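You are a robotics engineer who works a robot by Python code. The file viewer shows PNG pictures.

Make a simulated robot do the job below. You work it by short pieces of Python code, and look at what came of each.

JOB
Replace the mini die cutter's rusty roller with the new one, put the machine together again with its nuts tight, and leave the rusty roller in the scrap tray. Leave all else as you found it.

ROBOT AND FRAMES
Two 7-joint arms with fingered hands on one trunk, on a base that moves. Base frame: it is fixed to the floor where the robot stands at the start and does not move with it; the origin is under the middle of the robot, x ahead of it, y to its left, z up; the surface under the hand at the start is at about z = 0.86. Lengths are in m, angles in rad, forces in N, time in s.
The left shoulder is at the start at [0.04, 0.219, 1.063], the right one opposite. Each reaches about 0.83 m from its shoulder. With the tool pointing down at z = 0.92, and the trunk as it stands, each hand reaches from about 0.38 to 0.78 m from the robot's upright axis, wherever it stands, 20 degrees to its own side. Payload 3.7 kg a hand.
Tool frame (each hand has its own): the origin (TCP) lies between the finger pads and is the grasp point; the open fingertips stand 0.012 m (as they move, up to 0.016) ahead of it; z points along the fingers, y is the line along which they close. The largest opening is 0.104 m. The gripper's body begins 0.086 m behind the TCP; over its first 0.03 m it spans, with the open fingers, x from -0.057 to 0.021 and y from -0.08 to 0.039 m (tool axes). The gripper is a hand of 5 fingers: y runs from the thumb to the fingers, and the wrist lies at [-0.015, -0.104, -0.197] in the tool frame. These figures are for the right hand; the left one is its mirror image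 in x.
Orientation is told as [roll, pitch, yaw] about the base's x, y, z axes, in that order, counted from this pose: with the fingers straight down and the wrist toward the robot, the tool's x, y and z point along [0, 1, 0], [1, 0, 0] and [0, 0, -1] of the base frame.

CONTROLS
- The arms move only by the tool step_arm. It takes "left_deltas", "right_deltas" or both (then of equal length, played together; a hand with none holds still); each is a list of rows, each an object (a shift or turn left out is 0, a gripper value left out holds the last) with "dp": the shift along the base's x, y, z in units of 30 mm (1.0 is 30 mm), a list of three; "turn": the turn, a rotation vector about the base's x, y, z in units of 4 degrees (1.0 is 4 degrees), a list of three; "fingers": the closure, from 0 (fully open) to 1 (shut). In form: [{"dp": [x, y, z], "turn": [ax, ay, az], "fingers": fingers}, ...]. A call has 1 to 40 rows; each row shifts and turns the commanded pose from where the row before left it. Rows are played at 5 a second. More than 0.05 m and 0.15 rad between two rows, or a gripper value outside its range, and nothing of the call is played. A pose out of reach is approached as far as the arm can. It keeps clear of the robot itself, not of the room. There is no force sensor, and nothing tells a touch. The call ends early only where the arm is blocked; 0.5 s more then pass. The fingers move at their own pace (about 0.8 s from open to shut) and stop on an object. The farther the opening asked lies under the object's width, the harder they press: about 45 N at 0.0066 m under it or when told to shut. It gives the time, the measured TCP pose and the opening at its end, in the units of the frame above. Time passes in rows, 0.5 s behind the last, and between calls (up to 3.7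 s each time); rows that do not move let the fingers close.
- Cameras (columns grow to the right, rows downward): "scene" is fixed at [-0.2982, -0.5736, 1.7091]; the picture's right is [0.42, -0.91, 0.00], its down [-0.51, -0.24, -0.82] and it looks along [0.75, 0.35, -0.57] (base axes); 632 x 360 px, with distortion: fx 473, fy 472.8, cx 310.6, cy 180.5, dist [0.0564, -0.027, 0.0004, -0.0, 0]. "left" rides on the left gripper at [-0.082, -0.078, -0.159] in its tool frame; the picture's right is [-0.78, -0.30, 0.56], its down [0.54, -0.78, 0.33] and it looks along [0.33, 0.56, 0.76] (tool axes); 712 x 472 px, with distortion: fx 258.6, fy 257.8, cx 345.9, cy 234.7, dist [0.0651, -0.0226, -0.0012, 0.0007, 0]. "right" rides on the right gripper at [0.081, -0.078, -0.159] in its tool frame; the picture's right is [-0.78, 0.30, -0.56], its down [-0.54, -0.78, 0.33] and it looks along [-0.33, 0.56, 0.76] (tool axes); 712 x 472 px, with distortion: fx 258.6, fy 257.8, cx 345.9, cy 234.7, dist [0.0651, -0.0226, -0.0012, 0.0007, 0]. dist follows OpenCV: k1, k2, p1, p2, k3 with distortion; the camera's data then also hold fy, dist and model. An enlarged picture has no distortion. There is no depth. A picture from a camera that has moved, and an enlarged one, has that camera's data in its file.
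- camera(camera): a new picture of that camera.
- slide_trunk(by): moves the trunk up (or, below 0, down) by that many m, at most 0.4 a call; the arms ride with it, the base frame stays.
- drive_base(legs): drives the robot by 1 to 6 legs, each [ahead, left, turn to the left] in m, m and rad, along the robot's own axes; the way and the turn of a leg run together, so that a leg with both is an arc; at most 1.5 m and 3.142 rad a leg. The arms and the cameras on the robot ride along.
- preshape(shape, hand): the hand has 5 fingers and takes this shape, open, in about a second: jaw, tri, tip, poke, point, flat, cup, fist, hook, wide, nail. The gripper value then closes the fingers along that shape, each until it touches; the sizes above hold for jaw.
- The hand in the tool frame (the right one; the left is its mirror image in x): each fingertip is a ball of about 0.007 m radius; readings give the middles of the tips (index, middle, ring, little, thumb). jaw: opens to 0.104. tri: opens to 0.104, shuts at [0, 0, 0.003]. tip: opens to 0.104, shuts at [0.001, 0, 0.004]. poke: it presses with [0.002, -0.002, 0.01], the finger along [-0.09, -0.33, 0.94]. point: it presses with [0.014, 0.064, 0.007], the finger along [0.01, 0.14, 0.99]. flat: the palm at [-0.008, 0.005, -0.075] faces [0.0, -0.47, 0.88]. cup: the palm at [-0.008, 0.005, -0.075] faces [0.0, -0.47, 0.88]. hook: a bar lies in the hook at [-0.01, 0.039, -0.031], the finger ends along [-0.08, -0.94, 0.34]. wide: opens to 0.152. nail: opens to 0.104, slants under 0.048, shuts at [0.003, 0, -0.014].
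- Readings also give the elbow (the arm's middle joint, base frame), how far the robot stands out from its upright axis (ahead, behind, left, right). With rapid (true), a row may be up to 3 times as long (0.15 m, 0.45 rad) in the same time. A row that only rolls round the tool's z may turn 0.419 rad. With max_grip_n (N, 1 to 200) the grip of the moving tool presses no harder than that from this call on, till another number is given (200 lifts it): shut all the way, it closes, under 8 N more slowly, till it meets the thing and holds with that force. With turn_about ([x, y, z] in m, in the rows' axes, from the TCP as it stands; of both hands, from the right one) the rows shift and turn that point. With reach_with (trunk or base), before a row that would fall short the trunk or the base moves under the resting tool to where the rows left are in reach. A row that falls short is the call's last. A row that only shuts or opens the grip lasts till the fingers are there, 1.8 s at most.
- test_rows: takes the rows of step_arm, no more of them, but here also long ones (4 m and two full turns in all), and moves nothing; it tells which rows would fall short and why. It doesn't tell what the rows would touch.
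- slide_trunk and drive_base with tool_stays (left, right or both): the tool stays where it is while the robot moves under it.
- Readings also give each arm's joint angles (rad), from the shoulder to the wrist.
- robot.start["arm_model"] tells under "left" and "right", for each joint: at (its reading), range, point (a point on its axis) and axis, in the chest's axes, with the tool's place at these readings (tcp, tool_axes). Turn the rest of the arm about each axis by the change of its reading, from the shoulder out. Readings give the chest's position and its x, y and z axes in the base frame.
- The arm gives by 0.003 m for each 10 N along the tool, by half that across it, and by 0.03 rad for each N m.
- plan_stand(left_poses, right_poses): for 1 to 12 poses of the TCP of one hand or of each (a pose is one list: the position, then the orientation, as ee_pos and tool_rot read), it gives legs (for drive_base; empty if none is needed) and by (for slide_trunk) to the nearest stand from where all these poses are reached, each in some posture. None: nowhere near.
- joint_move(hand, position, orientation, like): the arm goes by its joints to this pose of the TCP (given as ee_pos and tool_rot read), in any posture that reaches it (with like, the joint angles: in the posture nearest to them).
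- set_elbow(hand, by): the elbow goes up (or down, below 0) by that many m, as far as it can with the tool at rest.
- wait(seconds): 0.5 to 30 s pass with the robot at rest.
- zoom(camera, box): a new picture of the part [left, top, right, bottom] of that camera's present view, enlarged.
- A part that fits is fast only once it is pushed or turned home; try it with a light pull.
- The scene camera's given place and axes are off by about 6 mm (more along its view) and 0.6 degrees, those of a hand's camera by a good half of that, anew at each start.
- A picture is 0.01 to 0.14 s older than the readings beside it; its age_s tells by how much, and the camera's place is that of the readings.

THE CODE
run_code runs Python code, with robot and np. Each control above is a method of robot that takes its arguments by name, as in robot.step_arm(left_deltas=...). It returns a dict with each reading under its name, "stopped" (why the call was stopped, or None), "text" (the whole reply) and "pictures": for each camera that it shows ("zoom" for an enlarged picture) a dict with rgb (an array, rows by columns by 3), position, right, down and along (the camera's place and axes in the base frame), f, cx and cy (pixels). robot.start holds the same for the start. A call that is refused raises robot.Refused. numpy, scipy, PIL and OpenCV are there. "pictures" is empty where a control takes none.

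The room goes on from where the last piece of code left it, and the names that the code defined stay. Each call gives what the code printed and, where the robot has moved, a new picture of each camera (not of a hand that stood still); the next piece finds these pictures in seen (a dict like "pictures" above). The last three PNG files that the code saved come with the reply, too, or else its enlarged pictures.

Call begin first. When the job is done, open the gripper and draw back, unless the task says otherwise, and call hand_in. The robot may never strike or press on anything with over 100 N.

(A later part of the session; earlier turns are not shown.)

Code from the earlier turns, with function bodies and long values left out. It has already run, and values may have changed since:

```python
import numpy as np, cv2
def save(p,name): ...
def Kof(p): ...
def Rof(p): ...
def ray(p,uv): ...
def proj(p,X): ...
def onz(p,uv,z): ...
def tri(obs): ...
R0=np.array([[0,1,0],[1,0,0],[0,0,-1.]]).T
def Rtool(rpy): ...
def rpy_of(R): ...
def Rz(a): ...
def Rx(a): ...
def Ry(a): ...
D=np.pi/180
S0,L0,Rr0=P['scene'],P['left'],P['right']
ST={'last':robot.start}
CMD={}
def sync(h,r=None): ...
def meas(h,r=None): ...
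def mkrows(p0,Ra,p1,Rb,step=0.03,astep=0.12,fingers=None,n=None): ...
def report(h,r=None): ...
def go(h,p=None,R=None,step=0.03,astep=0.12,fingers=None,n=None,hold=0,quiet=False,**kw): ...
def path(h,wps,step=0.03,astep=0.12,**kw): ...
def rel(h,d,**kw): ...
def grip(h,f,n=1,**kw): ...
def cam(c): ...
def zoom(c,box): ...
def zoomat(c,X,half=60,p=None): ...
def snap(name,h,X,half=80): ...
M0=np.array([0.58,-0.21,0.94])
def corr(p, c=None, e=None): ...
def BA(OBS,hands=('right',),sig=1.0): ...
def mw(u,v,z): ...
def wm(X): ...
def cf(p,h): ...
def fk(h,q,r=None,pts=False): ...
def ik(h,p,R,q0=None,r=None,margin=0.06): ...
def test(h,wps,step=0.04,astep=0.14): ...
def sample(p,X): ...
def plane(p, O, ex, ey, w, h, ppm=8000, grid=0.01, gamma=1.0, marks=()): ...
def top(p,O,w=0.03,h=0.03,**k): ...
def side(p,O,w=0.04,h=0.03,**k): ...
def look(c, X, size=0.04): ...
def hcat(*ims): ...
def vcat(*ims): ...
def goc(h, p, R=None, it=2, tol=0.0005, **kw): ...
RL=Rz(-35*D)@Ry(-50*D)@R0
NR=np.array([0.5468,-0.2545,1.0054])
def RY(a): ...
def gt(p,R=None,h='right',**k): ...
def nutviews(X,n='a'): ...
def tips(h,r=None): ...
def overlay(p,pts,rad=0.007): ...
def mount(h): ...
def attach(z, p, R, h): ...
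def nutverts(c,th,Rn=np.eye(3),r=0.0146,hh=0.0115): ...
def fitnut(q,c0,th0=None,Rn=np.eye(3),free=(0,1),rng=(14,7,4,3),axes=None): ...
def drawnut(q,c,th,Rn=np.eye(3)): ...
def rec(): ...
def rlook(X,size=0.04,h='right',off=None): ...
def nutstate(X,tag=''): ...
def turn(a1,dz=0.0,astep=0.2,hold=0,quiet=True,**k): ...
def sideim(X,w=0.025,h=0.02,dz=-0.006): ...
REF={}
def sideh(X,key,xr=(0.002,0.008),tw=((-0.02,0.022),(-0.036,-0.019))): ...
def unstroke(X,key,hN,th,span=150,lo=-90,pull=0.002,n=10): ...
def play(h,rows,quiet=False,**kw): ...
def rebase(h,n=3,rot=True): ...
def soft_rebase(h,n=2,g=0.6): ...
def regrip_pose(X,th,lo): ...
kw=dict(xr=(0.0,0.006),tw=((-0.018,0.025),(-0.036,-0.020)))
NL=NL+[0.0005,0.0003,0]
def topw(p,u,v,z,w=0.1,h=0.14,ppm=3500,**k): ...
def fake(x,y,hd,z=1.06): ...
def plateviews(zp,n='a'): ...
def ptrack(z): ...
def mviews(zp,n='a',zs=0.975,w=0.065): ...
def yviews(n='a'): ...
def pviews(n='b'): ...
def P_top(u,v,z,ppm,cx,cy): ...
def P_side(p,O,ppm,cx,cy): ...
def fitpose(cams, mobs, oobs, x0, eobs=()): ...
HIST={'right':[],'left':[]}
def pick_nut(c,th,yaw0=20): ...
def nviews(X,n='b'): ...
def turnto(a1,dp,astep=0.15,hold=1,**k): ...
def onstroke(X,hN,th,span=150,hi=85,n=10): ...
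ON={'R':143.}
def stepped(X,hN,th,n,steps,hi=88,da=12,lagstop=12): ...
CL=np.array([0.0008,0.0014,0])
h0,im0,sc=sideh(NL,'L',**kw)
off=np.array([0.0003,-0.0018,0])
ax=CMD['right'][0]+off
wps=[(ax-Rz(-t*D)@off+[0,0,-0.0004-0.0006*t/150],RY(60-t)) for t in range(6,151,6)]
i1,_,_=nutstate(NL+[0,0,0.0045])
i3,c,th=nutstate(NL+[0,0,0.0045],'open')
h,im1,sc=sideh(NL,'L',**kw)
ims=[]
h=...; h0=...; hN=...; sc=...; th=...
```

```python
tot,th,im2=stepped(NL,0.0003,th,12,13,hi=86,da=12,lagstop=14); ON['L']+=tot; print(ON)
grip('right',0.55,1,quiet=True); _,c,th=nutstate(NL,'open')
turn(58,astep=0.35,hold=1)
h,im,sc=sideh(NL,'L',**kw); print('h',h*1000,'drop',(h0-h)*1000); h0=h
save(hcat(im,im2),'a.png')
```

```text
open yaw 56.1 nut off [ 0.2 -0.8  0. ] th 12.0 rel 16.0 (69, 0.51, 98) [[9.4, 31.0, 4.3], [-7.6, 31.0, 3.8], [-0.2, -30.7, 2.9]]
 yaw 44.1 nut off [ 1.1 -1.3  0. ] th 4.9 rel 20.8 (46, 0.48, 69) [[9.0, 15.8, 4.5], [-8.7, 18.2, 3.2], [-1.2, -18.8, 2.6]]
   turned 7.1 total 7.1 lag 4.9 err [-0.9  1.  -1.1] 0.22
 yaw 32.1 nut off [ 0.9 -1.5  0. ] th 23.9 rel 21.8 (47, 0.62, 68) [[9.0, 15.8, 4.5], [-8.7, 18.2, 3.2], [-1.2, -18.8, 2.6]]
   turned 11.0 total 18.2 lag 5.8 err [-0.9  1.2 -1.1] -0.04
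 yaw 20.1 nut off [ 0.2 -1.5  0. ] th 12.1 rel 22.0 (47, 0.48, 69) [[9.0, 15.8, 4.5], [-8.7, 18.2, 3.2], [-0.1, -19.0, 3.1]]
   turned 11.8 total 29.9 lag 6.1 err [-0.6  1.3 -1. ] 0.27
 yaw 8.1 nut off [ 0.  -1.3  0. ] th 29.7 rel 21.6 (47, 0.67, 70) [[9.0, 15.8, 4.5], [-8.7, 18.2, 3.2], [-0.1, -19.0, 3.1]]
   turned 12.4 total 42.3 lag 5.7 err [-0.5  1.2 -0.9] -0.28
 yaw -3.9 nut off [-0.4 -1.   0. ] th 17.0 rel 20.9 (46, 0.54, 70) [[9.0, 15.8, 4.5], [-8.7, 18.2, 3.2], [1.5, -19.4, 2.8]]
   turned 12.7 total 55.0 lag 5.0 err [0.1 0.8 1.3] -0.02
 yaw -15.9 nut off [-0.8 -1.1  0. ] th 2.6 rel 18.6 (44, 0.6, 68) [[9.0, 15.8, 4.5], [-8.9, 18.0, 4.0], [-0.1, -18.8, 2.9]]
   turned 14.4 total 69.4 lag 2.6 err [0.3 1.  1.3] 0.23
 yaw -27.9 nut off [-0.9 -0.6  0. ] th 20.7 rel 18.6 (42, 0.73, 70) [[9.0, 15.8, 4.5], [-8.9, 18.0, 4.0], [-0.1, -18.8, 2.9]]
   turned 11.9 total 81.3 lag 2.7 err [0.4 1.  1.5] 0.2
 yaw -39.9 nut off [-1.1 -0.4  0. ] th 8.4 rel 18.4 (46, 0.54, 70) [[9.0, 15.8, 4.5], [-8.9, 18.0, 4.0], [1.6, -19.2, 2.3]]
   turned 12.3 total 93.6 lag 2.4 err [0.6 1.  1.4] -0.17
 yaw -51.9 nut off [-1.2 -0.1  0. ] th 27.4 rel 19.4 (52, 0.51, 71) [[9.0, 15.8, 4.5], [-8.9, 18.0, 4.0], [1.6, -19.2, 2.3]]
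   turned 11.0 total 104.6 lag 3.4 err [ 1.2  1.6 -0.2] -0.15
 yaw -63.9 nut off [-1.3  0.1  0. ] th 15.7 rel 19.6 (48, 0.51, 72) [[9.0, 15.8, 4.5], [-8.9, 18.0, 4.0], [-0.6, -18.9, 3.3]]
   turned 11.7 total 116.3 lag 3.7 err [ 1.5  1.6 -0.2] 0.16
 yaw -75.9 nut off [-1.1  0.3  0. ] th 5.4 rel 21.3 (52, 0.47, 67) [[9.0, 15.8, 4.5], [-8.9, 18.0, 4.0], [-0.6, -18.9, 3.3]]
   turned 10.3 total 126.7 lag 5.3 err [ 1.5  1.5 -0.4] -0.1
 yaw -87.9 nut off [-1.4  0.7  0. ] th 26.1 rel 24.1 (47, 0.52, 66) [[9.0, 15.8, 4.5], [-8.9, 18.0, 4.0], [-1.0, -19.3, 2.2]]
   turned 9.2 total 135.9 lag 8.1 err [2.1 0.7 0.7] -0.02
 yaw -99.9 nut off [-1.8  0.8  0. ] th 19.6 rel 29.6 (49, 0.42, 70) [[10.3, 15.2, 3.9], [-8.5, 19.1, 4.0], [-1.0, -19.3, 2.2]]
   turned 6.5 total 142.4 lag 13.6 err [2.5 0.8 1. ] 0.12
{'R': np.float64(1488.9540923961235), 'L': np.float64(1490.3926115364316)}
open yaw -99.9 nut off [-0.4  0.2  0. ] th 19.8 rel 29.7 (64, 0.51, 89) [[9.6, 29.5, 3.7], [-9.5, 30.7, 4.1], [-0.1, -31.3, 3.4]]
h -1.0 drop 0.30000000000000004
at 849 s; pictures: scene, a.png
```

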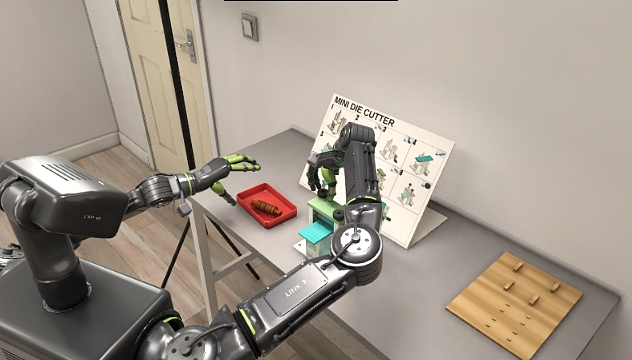

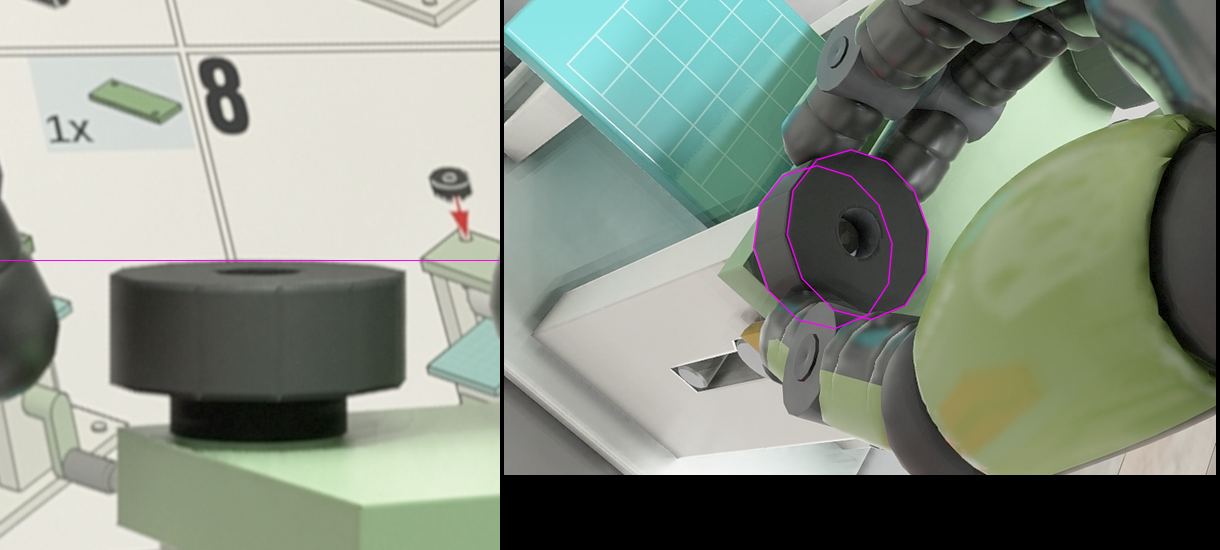

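```python
tot,th,im1=stepped(NL,0.0,th,28,12,hi=10,da=7,lagstop=18); ON['L']+=tot; print(ON)
grip('right',0.55,1,quiet=True); im2,c,th=nutstate(NL,'open')
save(hcat(im1,im2),'a.png')
```

```text
open yaw 4.9 nut off [-1.4  0.6  0. ] th 19.9 rel 15.1 (73, 0.6, 97) [[9.6, 29.5, 3.7], [-9.3, 29.8, 3.4], [-0.1, -31.3, 3.4]]
 yaw -2.2 nut off [-0.2 -1.3  0. ] th 20.7 rel 22.9 (43, 0.66, 64) [[8.9, 16.0, 3.4], [-10.5, 17.0, 3.5], [-1.5, -18.0, 3.1]]
   turned -0.8 total -0.8 lag 7.8 err [0.4 0.8 0.1] 0.02
 yaw -9.2 nut off [-0.5 -2.5  0. ] th 16.3 rel 25.5 (52, 0.42, 68) [[8.2, 16.0, 3.1], [-10.5, 17.0, 3.5], [-1.5, -18.0, 3.1]]
   turned 4.4 total 3.7 lag 10.3 err [0.4 2.2 0.2] 0.32
 yaw -16.2 nut off [-0.8 -2.5  0. ] th 9.1 rel 25.3 (53, 0.45, 72) [[8.5, 14.5, 3.5], [-10.5, 17.0, 3.5], [-2.1, -18.0, 2.9]]
   turned 7.2 total 10.9 lag 10.1 err [0.7 2.4 0.3] 0.61
 yaw -23.2 nut off [-1.5 -2.7  0. ] th 2.1 rel 25.3 (45, 0.51, 60) [[8.5, 14.5, 3.5], [-10.5, 17.0, 3.5], [-1.5, -18.6, 3.0]]
   turned 7.0 total 17.9 lag 10.1 err [1.4 3.1 0.6] 0.68
 yaw -30.2 nut off [-1.8 -2.4  0. ] th 27.2 rel 27.4 (48, 0.46, 64) [[8.5, 14.5, 3.5], [-9.5, 17.8, 4.2], [-2.2, -17.9, 3.7]]
   turned 4.9 total 22.7 lag 12.3 err [1.7 3.2 0.6] 0.52
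 yaw -37.2 nut off [-2.1 -2.1  0. ] th 22.1 rel 29.3 (47, 0.45, 61) [[8.9, 14.5, 1.9], [-9.5, 17.8, 4.2], [-1.2, -17.8, 2.4]]
   turned 5.1 total 27.8 lag 14.2 err [2.1 2.4 0.4] 0.53
 yaw -44.2 nut off [-2.5 -2.1  0. ] th 17.1 rel 1.3 (48, 0.51, 63) [[8.9, 14.5, 1.9], [-9.5, 17.8, 4.2], [-1.2, -17.8, 2.4]]
   turned 5.0 total 32.8 lag 16.2 err [2.6 2.4 0.5] 0.71
 yaw -51.2 nut off [-2.9 -1.7  0. ] th 11.0 rel 2.2 (45, 0.4, 60) [[8.9, 14.5, 1.9], [-9.5, 17.8, 4.2], [-1.2, -17.8, 2.4]]
   turned 6.1 total 38.9 lag 17.1 err [2.7 2.8 0.8] 0.72
 yaw -58.2 nut off [-3.  -1.3  0. ] th 3.6 rel 1.8 (50, 0.51, 59) [[8.9, 14.5, 1.9], [-9.5, 17.8, 4.2], [-1.2, -17.8, 2.4]]
   turned 7.4 total 46.3 lag 16.7 err [3.  2.7 0.9] 0.84
 yaw -65.2 nut off [-3.1 -0.8  0. ] th 28.0 rel 3.2 (56, 0.35, 64) [[8.9, 14.5, 1.9], [-9.5, 17.8, 4.2], [-1.0, -18.2, 2.9]]
   turned 5.6 total 51.9 lag 18.1 err [3.2 2.3 1. ] 0.8
{'R': np.float64(1488.9540923961235), 'L': np.float64(1542.3158274698274)}
open yaw -65.2 nut off [0.2 1.2 0. ] th 28.9 rel 4.1 (65, 0.44, 93) [[9.1, 30.6, 3.4], [-9.2, 30.0, 3.9], [-0.3, -31.7, 3.2]]
at 862 s; pictures: scene, right, a.png
```

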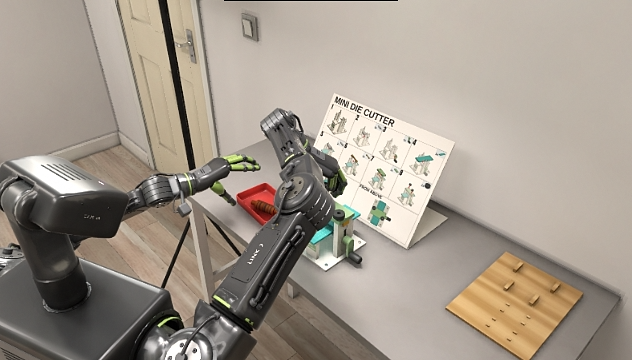

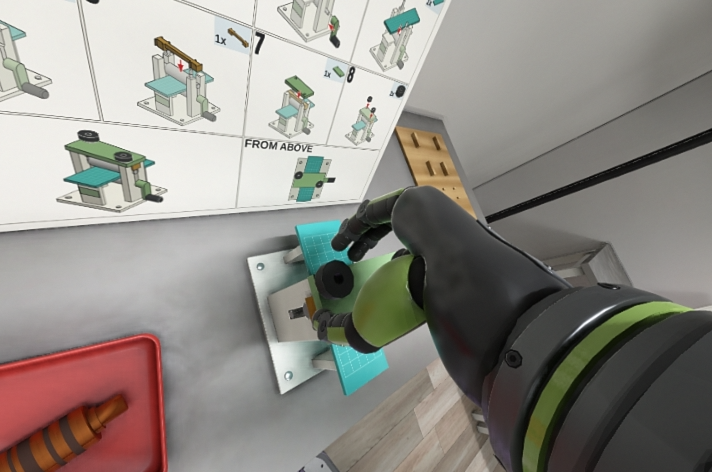

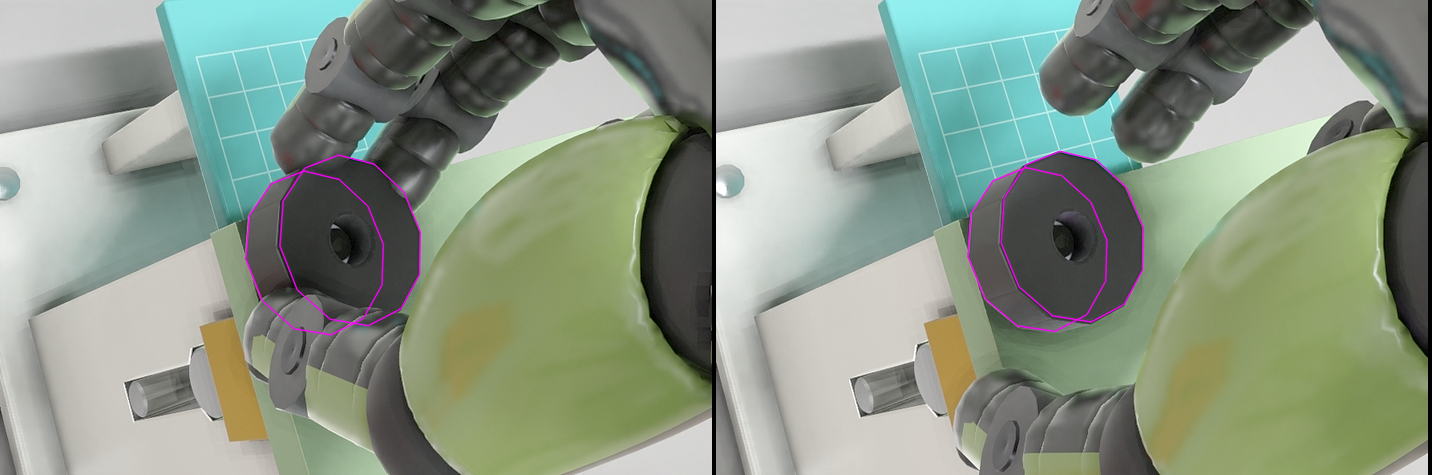

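```python
thL=th
rel('right',[0,0,0.03],step=0.01,quiet=True)
go('right',NR+[0,0,0.03],RY(0),step=0.02,hold=1); rel('right',[0,0,-0.005],hold=1); rebase('right',2)
go('right',NR+[0,0,0.012],RY(0),step=0.006,hold=1); im0,c,th=nutstate(NR,'above')
go('right',NR,RY(0),step=0.004,hold=1)
tot,th,im1=stepped(NR,0.0,th,28,10,hi=12,da=7,lagstop=17); ON['R']+=tot; print(ON)
grip('right',0.55,1,quiet=True); im2,c,th=nutstate(NR,'open')
save(hcat(im1,im2),'a.png')
```

```text
right t 865.3 p [ 0.5478 -0.2557  1.0351] rpy [-0.1  0.2 -0.3] err mm [ 1.  -1.2 -0.3] deg [-0.11  0.17 -0.29] w 0.0463  
right t 865.8 p [ 0.5468 -0.2566  1.0307] rpy [-0.1  0.1 -0.3] err mm [ 0.  -2.1  0.3] deg [-0.06  0.11 -0.34] w 0.0463  
rebase [ 0.5 -1.6  0. ] [-0.09  0.14 -0.32] sd [0.5 0.5 0.3]
right t 867.0 p [ 0.5466 -0.2545  1.018 ] rpy [ 0.2 -0.4  0.1] err mm [-0.2  0.   0.6] deg [ 0.17 -0.4   0.12] w 0.0463  
above yaw -0.0 nut off [-0.1 -0.4  0. ] th 15.3 rel 15.3 (67, 0.59, 101) [[9.1, 30.6, 3.4], [-9.2, 30.0, 3.9], [-0.3, -31.7, 3.2]]
right t 867.8 p [ 0.5466 -0.2539  1.0065] rpy [ 0.2 -0.4  0.2] err mm [-0.2  0.6  1.1] deg [ 0.17 -0.4   0.17] w 0.0463  
open yaw 0.5 nut off [-0.4 -0.1  0. ] th 15.1 rel 14.6 (67, 0.59, 101) [[9.1, 30.6, 3.4], [-9.2, 30.0, 3.9], [-0.3, -31.7, 3.2]]
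 yaw -6.7 nut off [-0.3 -0.4  0. ] th 16.5 rel 23.1 (48, 0.32, 59) [[10.8, 14.9, 4.4], [-7.4, 18.1, 4.1], [-2.1, -17.0, 2.4]]
   turned -1.4 total -1.4 lag 8.4 err [ 0.7 -0.6 -1.6] 0.07
 yaw -13.7 nut off [-0.9 -1.3  0. ] th 14.0 rel 27.7 (48, 0.42, 61) [[8.6, 15.4, 4.8], [-7.4, 18.1, 4.1], [-3.1, -18.0, 2.2]]
   turned 2.4 total 1.1 lag 12.9 err [0.4 2.2 1. ] 0.54
 yaw -20.7 nut off [-0.8 -0.9  0. ] th 8.1 rel 28.7 (49, 0.35, 64) [[10.5, 16.5, 3.6], [-7.4, 18.1, 4.1], [-3.7, -17.4, 3.1]]
   turned 5.9 total 7.0 lag 14.0 err [0.1 1.9 1.1] 0.61
 yaw -27.7 nut off [-0.8 -0.5  0. ] th 0.4 rel 28.0 (48, 0.5, 63) [[10.5, 16.5, 3.6], [-7.4, 18.1, 4.1], [-1.6, -18.2, 3.3]]
   turned 7.7 total 14.7 lag 13.3 err [0.2 1.7 1.2] 0.79
 yaw -34.7 nut off [-0.2  0.2  0. ] th 25.3 rel 30.0 (49, 0.53, 62) [[12.9, 15.3, 4.3], [-7.5, 17.7, 4.4], [-0.9, -16.9, 3.1]]
   turned 5.0 total 19.7 lag 15.3 err [-0.2  0.4  0.1] 0.8
 yaw -41.7 nut off [-1.5 -0.5  0. ] th 6.9 rel 18.5 (46, 0.32, 53) [[7.2, 16.5, 4.0], [-11.8, 17.6, 4.2], [5.4, -16.6, 2.5]]
   turned 18.4 total 38.2 lag 3.8 err [2.2 1.9 1.2] 0.52
 yaw -48.7 nut off [-0.5 -0.3  0. ] th 6.9 rel 25.6 (49, 0.35, 56) [[10.9, 15.9, 4.3], [-7.7, 17.8, 3.8], [2.9, -17.4, 2.6]]
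   turned -0.0 total 38.1 lag 10.9 err [-0.4  1.9  0.8] 0.76
 yaw -55.7 nut off [-0.6 -0.7  0. ] th 6.2 rel 1.9 (49, 0.44, 60) [[10.7, 15.3, 3.7], [-6.7, 18.7, 4.4], [0.6, -16.6, 1.5]]
   turned 0.7 total 38.9 lag 17.1 err [0.9 2.  1.3] 0.43
{'R': np.float64(1527.8335177234328), 'L': np.float64(1542.3158274698274)}
open yaw -55.7 nut off [0.3 0.3 0. ] th 7.6 rel 3.3 (64, 0.58, 95) [[9.6, 31.4, 3.8], [-7.8, 31.3, 4.2], [-0.6, -32.5, 2.0]]
at 881 s; pictures: scene, right, a.png
```

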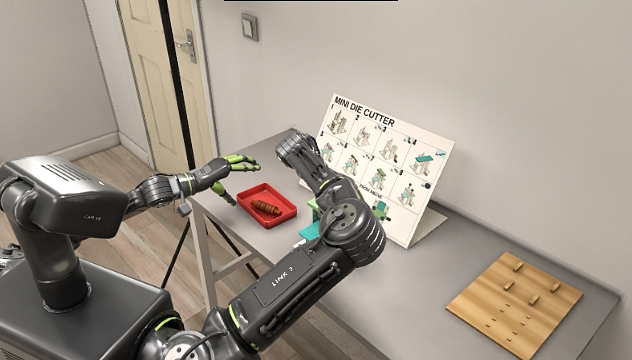

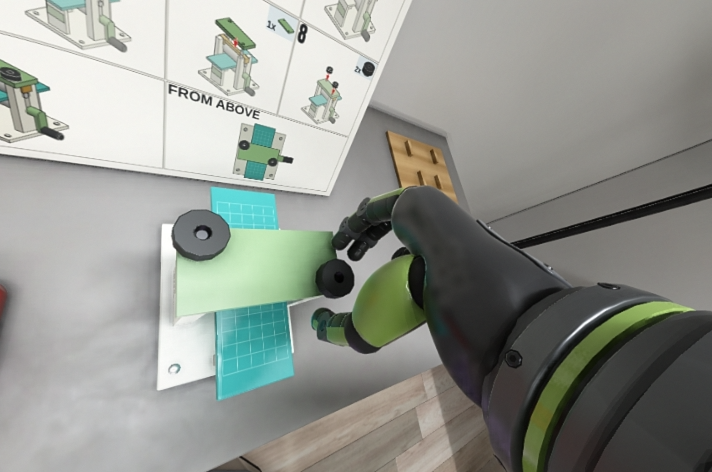

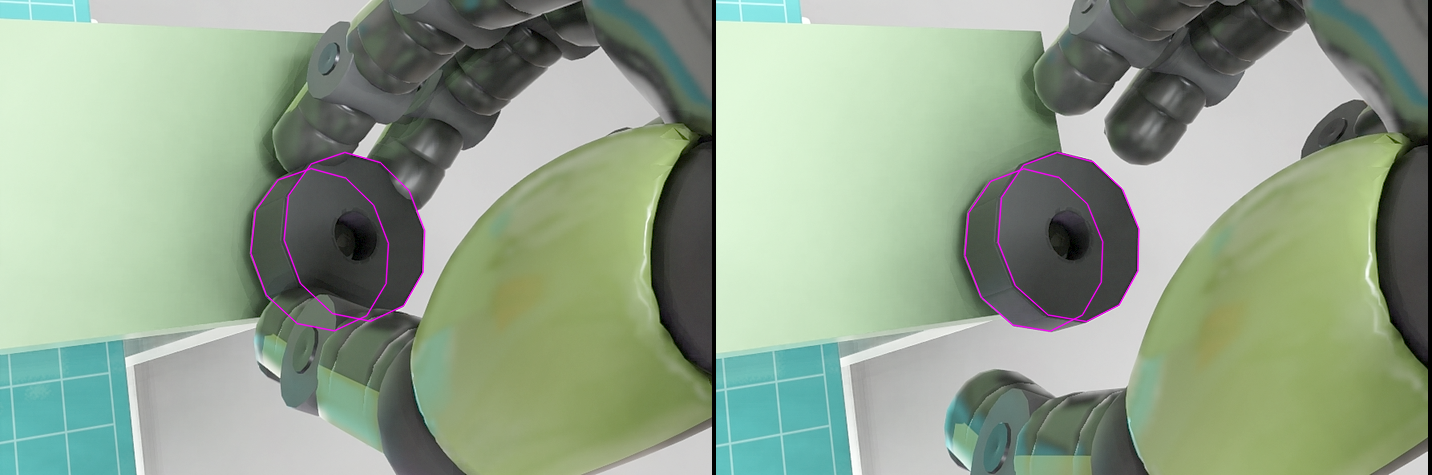

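```python
tot,th,im1=stepped(NR,0.0,th,30,5,hi=0,da=6,lagstop=14); ON['R']+=tot; print(ON)
grip('right',0.55,1,quiet=True); im2,c,th=nutstate(NR,'open')
rel('right',[0,0,0.04],step=0.01,quiet=True)
go('right',[0.47,-0.27,1.08],RY(-10))
go('right',[0.47,-0.27,1.02],Rz(-22*D)@Ry(-40*D)@R0,hold=1)
z=look('right',M0+[0,0,0.01],0.085); save(z,'a.png')
b=look('left',mw(0,0,0.975),0.07); save(side(b,mw(0,0,0.975),0.075,0.045,ppm=8500,gamma=0.8),'b.png')
```

```text
open yaw -7.2 nut off [-0.4  1.1  0. ] th 7.7 rel 14.9 (68, 0.58, 101) [[9.6, 31.4, 3.8], [-7.8, 31.3, 4.2], [-0.6, -32.5, 2.0]]
 yaw -13.4 nut off [-0.6  2.5  0. ] th 8.8 rel 22.1 (41, 0.4, 54) [[9.6, 17.4, 4.5], [-8.9, 14.6, 3.0], [-0.9, -17.8, 3.6]]
   turned -1.0 total -1.0 lag 7.0 err [ 0.7 -1.   1. ] -0.5
 yaw -19.4 nut off [-0.8  1.4  0. ] th 7.1 rel 26.5 (44, 0.33, 59) [[7.3, 16.8, 5.2], [-8.9, 14.6, 3.0], [-3.7, -18.6, 3.1]]
   turned 1.6 total 0.6 lag 11.4 err [ 0.9 -1.1  0.4] 0.11
 yaw -25.4 nut off [-1.2  0.   0. ] th 6.1 rel 1.5 (48, 0.51, 59) [[7.2, 16.1, 5.0], [-11.9, 15.3, 3.3], [-6.0, -16.5, 1.5]]
   turned 1.0 total 1.6 lag 16.4 err [0.4 0.2 0.9] 0.67
{'R': np.float64(1529.4175362566398), 'L': np.float64(1542.3158274698274)}
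open yaw -25.4 nut off [-0.7  1.   0. ] th 7.9 rel 3.3 (69, 0.54, 102) [[8.6, 30.5, 3.6], [-9.5, 30.0, 4.2], [-1.4, -31.5, 3.4]]
right t 892.1 p [ 0.4708 -0.2696  1.0805] rpy [-0.1 -0.2 -9.9] err mm [0.8 0.4 0.5] deg [-0.09 -0.16  0.09] w 0.0477  
right t 893.8 p [ 0.4697 -0.2701  1.0196] rpy [  0.2 -40.5 -22.2] err mm [-0.3 -0.1 -0.4] deg [-0.01 -0.48 -0.08] w 0.0477
at 894 s; pictures: scene, right, a.png, b.png
```

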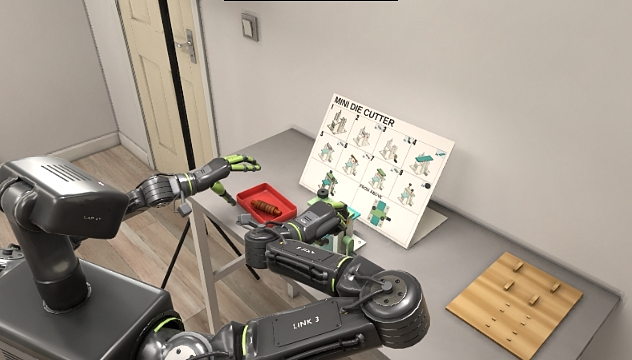

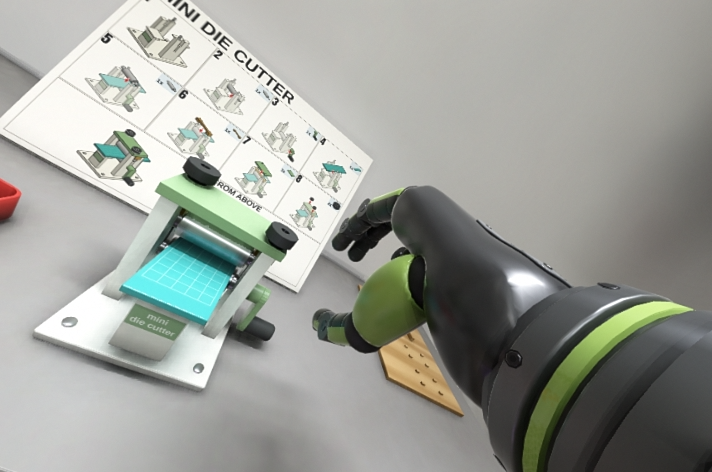

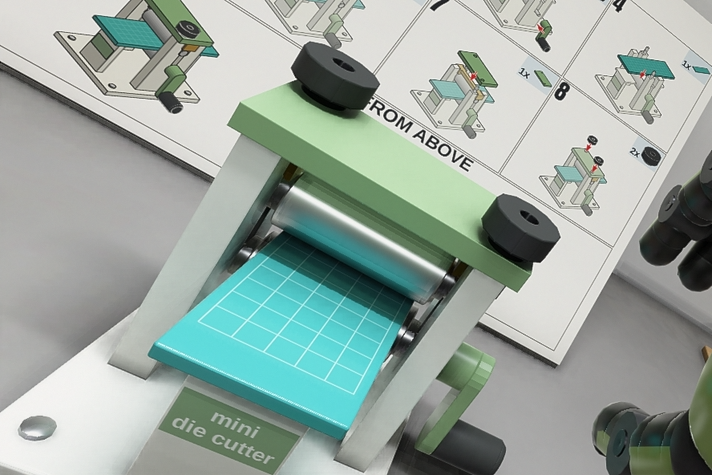

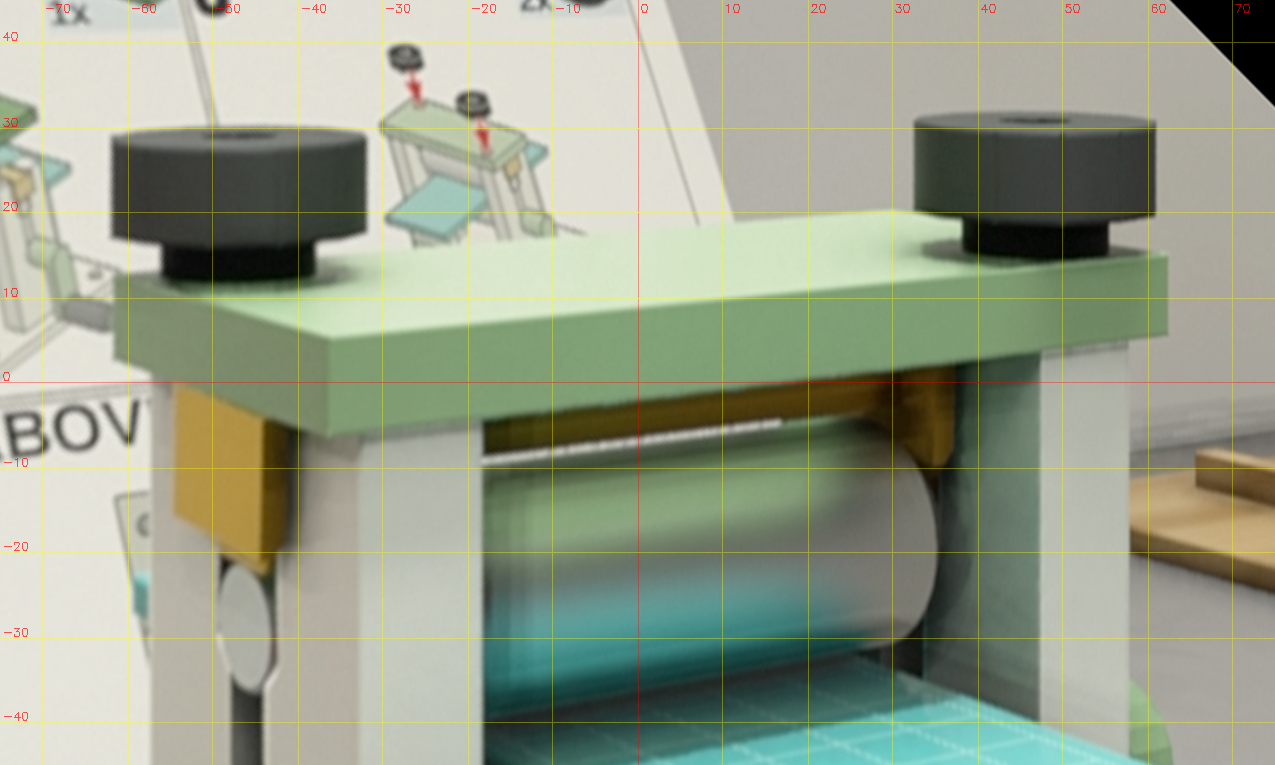

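```python
go('right',[0.45,-0.29,1.08],RY(-10))
go('right',[0.50,-0.27,1.10],R0,hold=1)
q=rlook(mw(0,0,0.99),0.075)
for X,n in ((NL,'L'),(NR,'R')):
    c,t,sc=fitnut(rlook(X,0.04),X); print(n,np.round((c-X)*1000,1),round(t/D,1),sc)
go('right',[0.39,-0.44,1.08],R0)
r=grip('right',0.0,2,max_grip_n=200)
r=robot.preshape(shape='jaw',hand='right'); ST['last']=r
path('left',[([0.55,0.10,1.07],RL),([0.48,0.18,1.09],R0)])
r=robot.wait(seconds=2); print(r['right_gripper_width'],r['left_gripper_width'])
s1=cam('scene')['rgb']; s0=S0['rgb']
big=lambda im: cv2.resize(im[80:360,200:620],None,fx=1.7,fy=1.7,interpolation=cv2.INTER_CUBIC)
save(hcat(big(s0),big(s1)),'a.png'); save(zoom('scene',[225,170,385,285]),'b.png'); save(q,'c.png')
```

```text
right t 895.7 p [ 0.4495 -0.2904  1.0815] rpy [ 0.3 -0.1 -9.9] err mm [-0.5 -0.4  1.5] deg [ 0.27 -0.11  0.09] w 0.0476  
right t 896.9 p [ 0.4999 -0.271   1.1016] rpy [ 0.4 -0.3 -0.1] err mm [-0.1 -1.   1.6] deg [ 0.4  -0.34 -0.11] w 0.0476  
L [-2.7 -0.5  0. ] 0.6 (61, 0.73, 97)
R [-1.   0.1  0. ] 8.1 (78, 0.49, 101)
right t 898.8 p [ 0.391  -0.4408  1.0815] rpy [ 0.3 -0.1 -0.1] err mm [ 1.  -0.8  1.5] deg [ 0.34 -0.11 -0.11] w 0.0476  
right t 900.0 p [ 0.391  -0.441   1.0815] rpy [ 0.3 -0.1 -0.1] err mm [ 1.  -1.   1.5] deg [ 0.34 -0.11 -0.11] w 0.103  
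left t 904.1 p [0.4772 0.1774 1.0916] rpy [0.3 0.1 0.1] err mm [-2.8 -2.6  1.6] deg [0.29 0.11 0.06] w 0.1039  
0.1038 0.1039
at 906 s; pictures: scene, right, left, a.png, b.png, c.png
```

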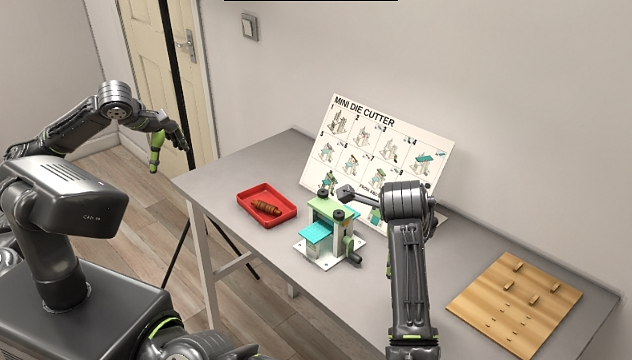

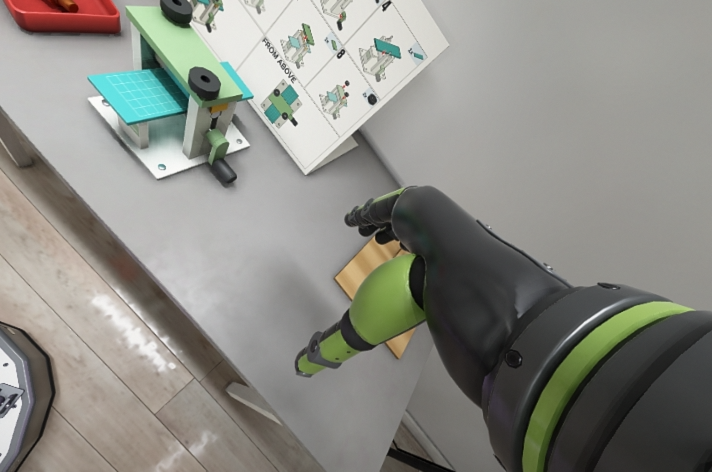

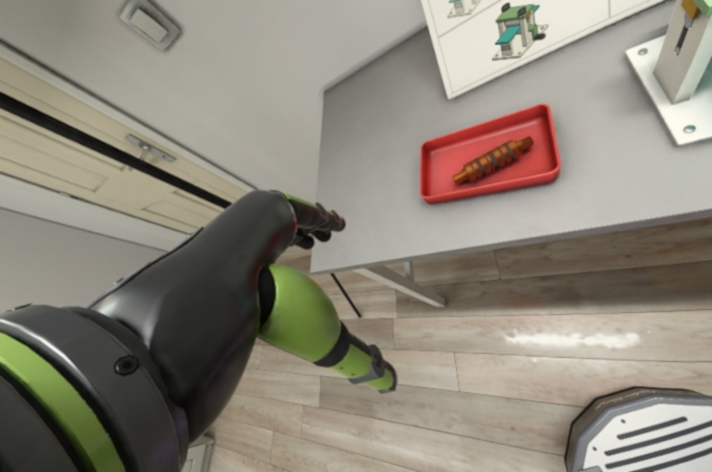

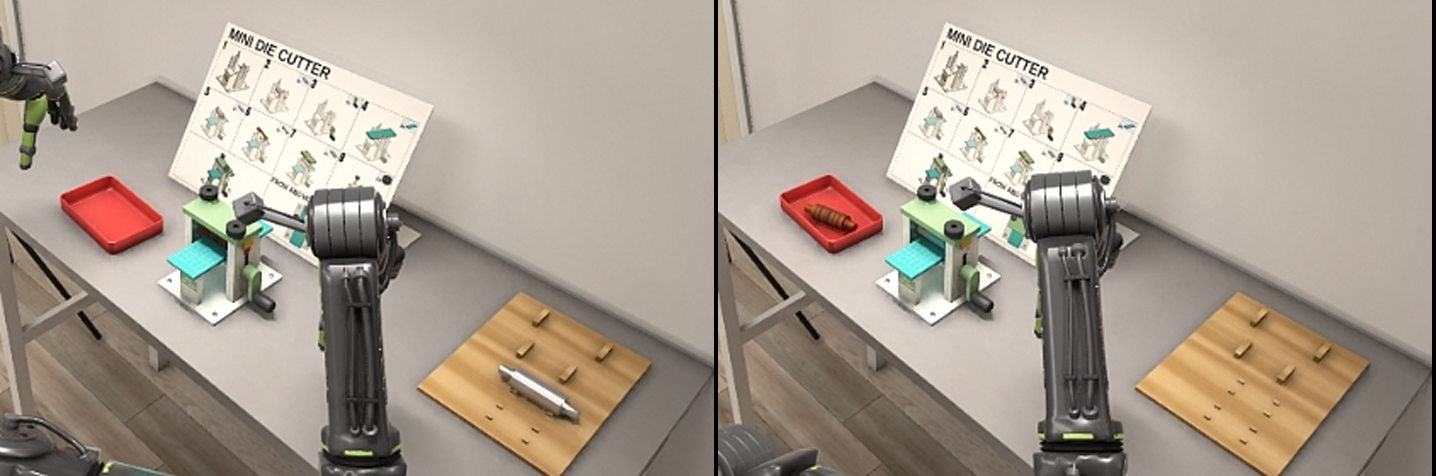

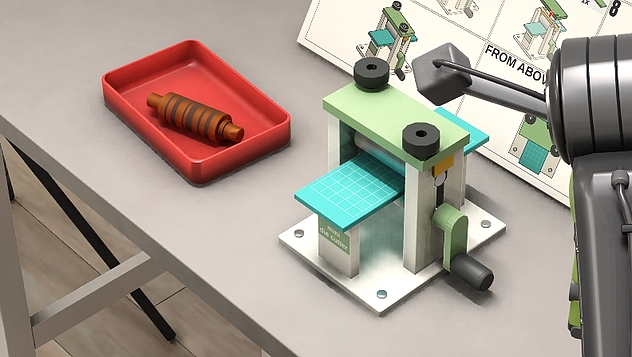

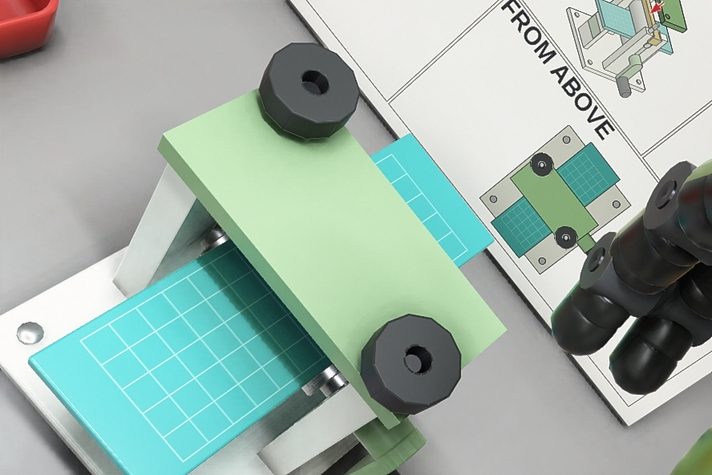

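Request:
hand_in()

```text
Handed in.
```

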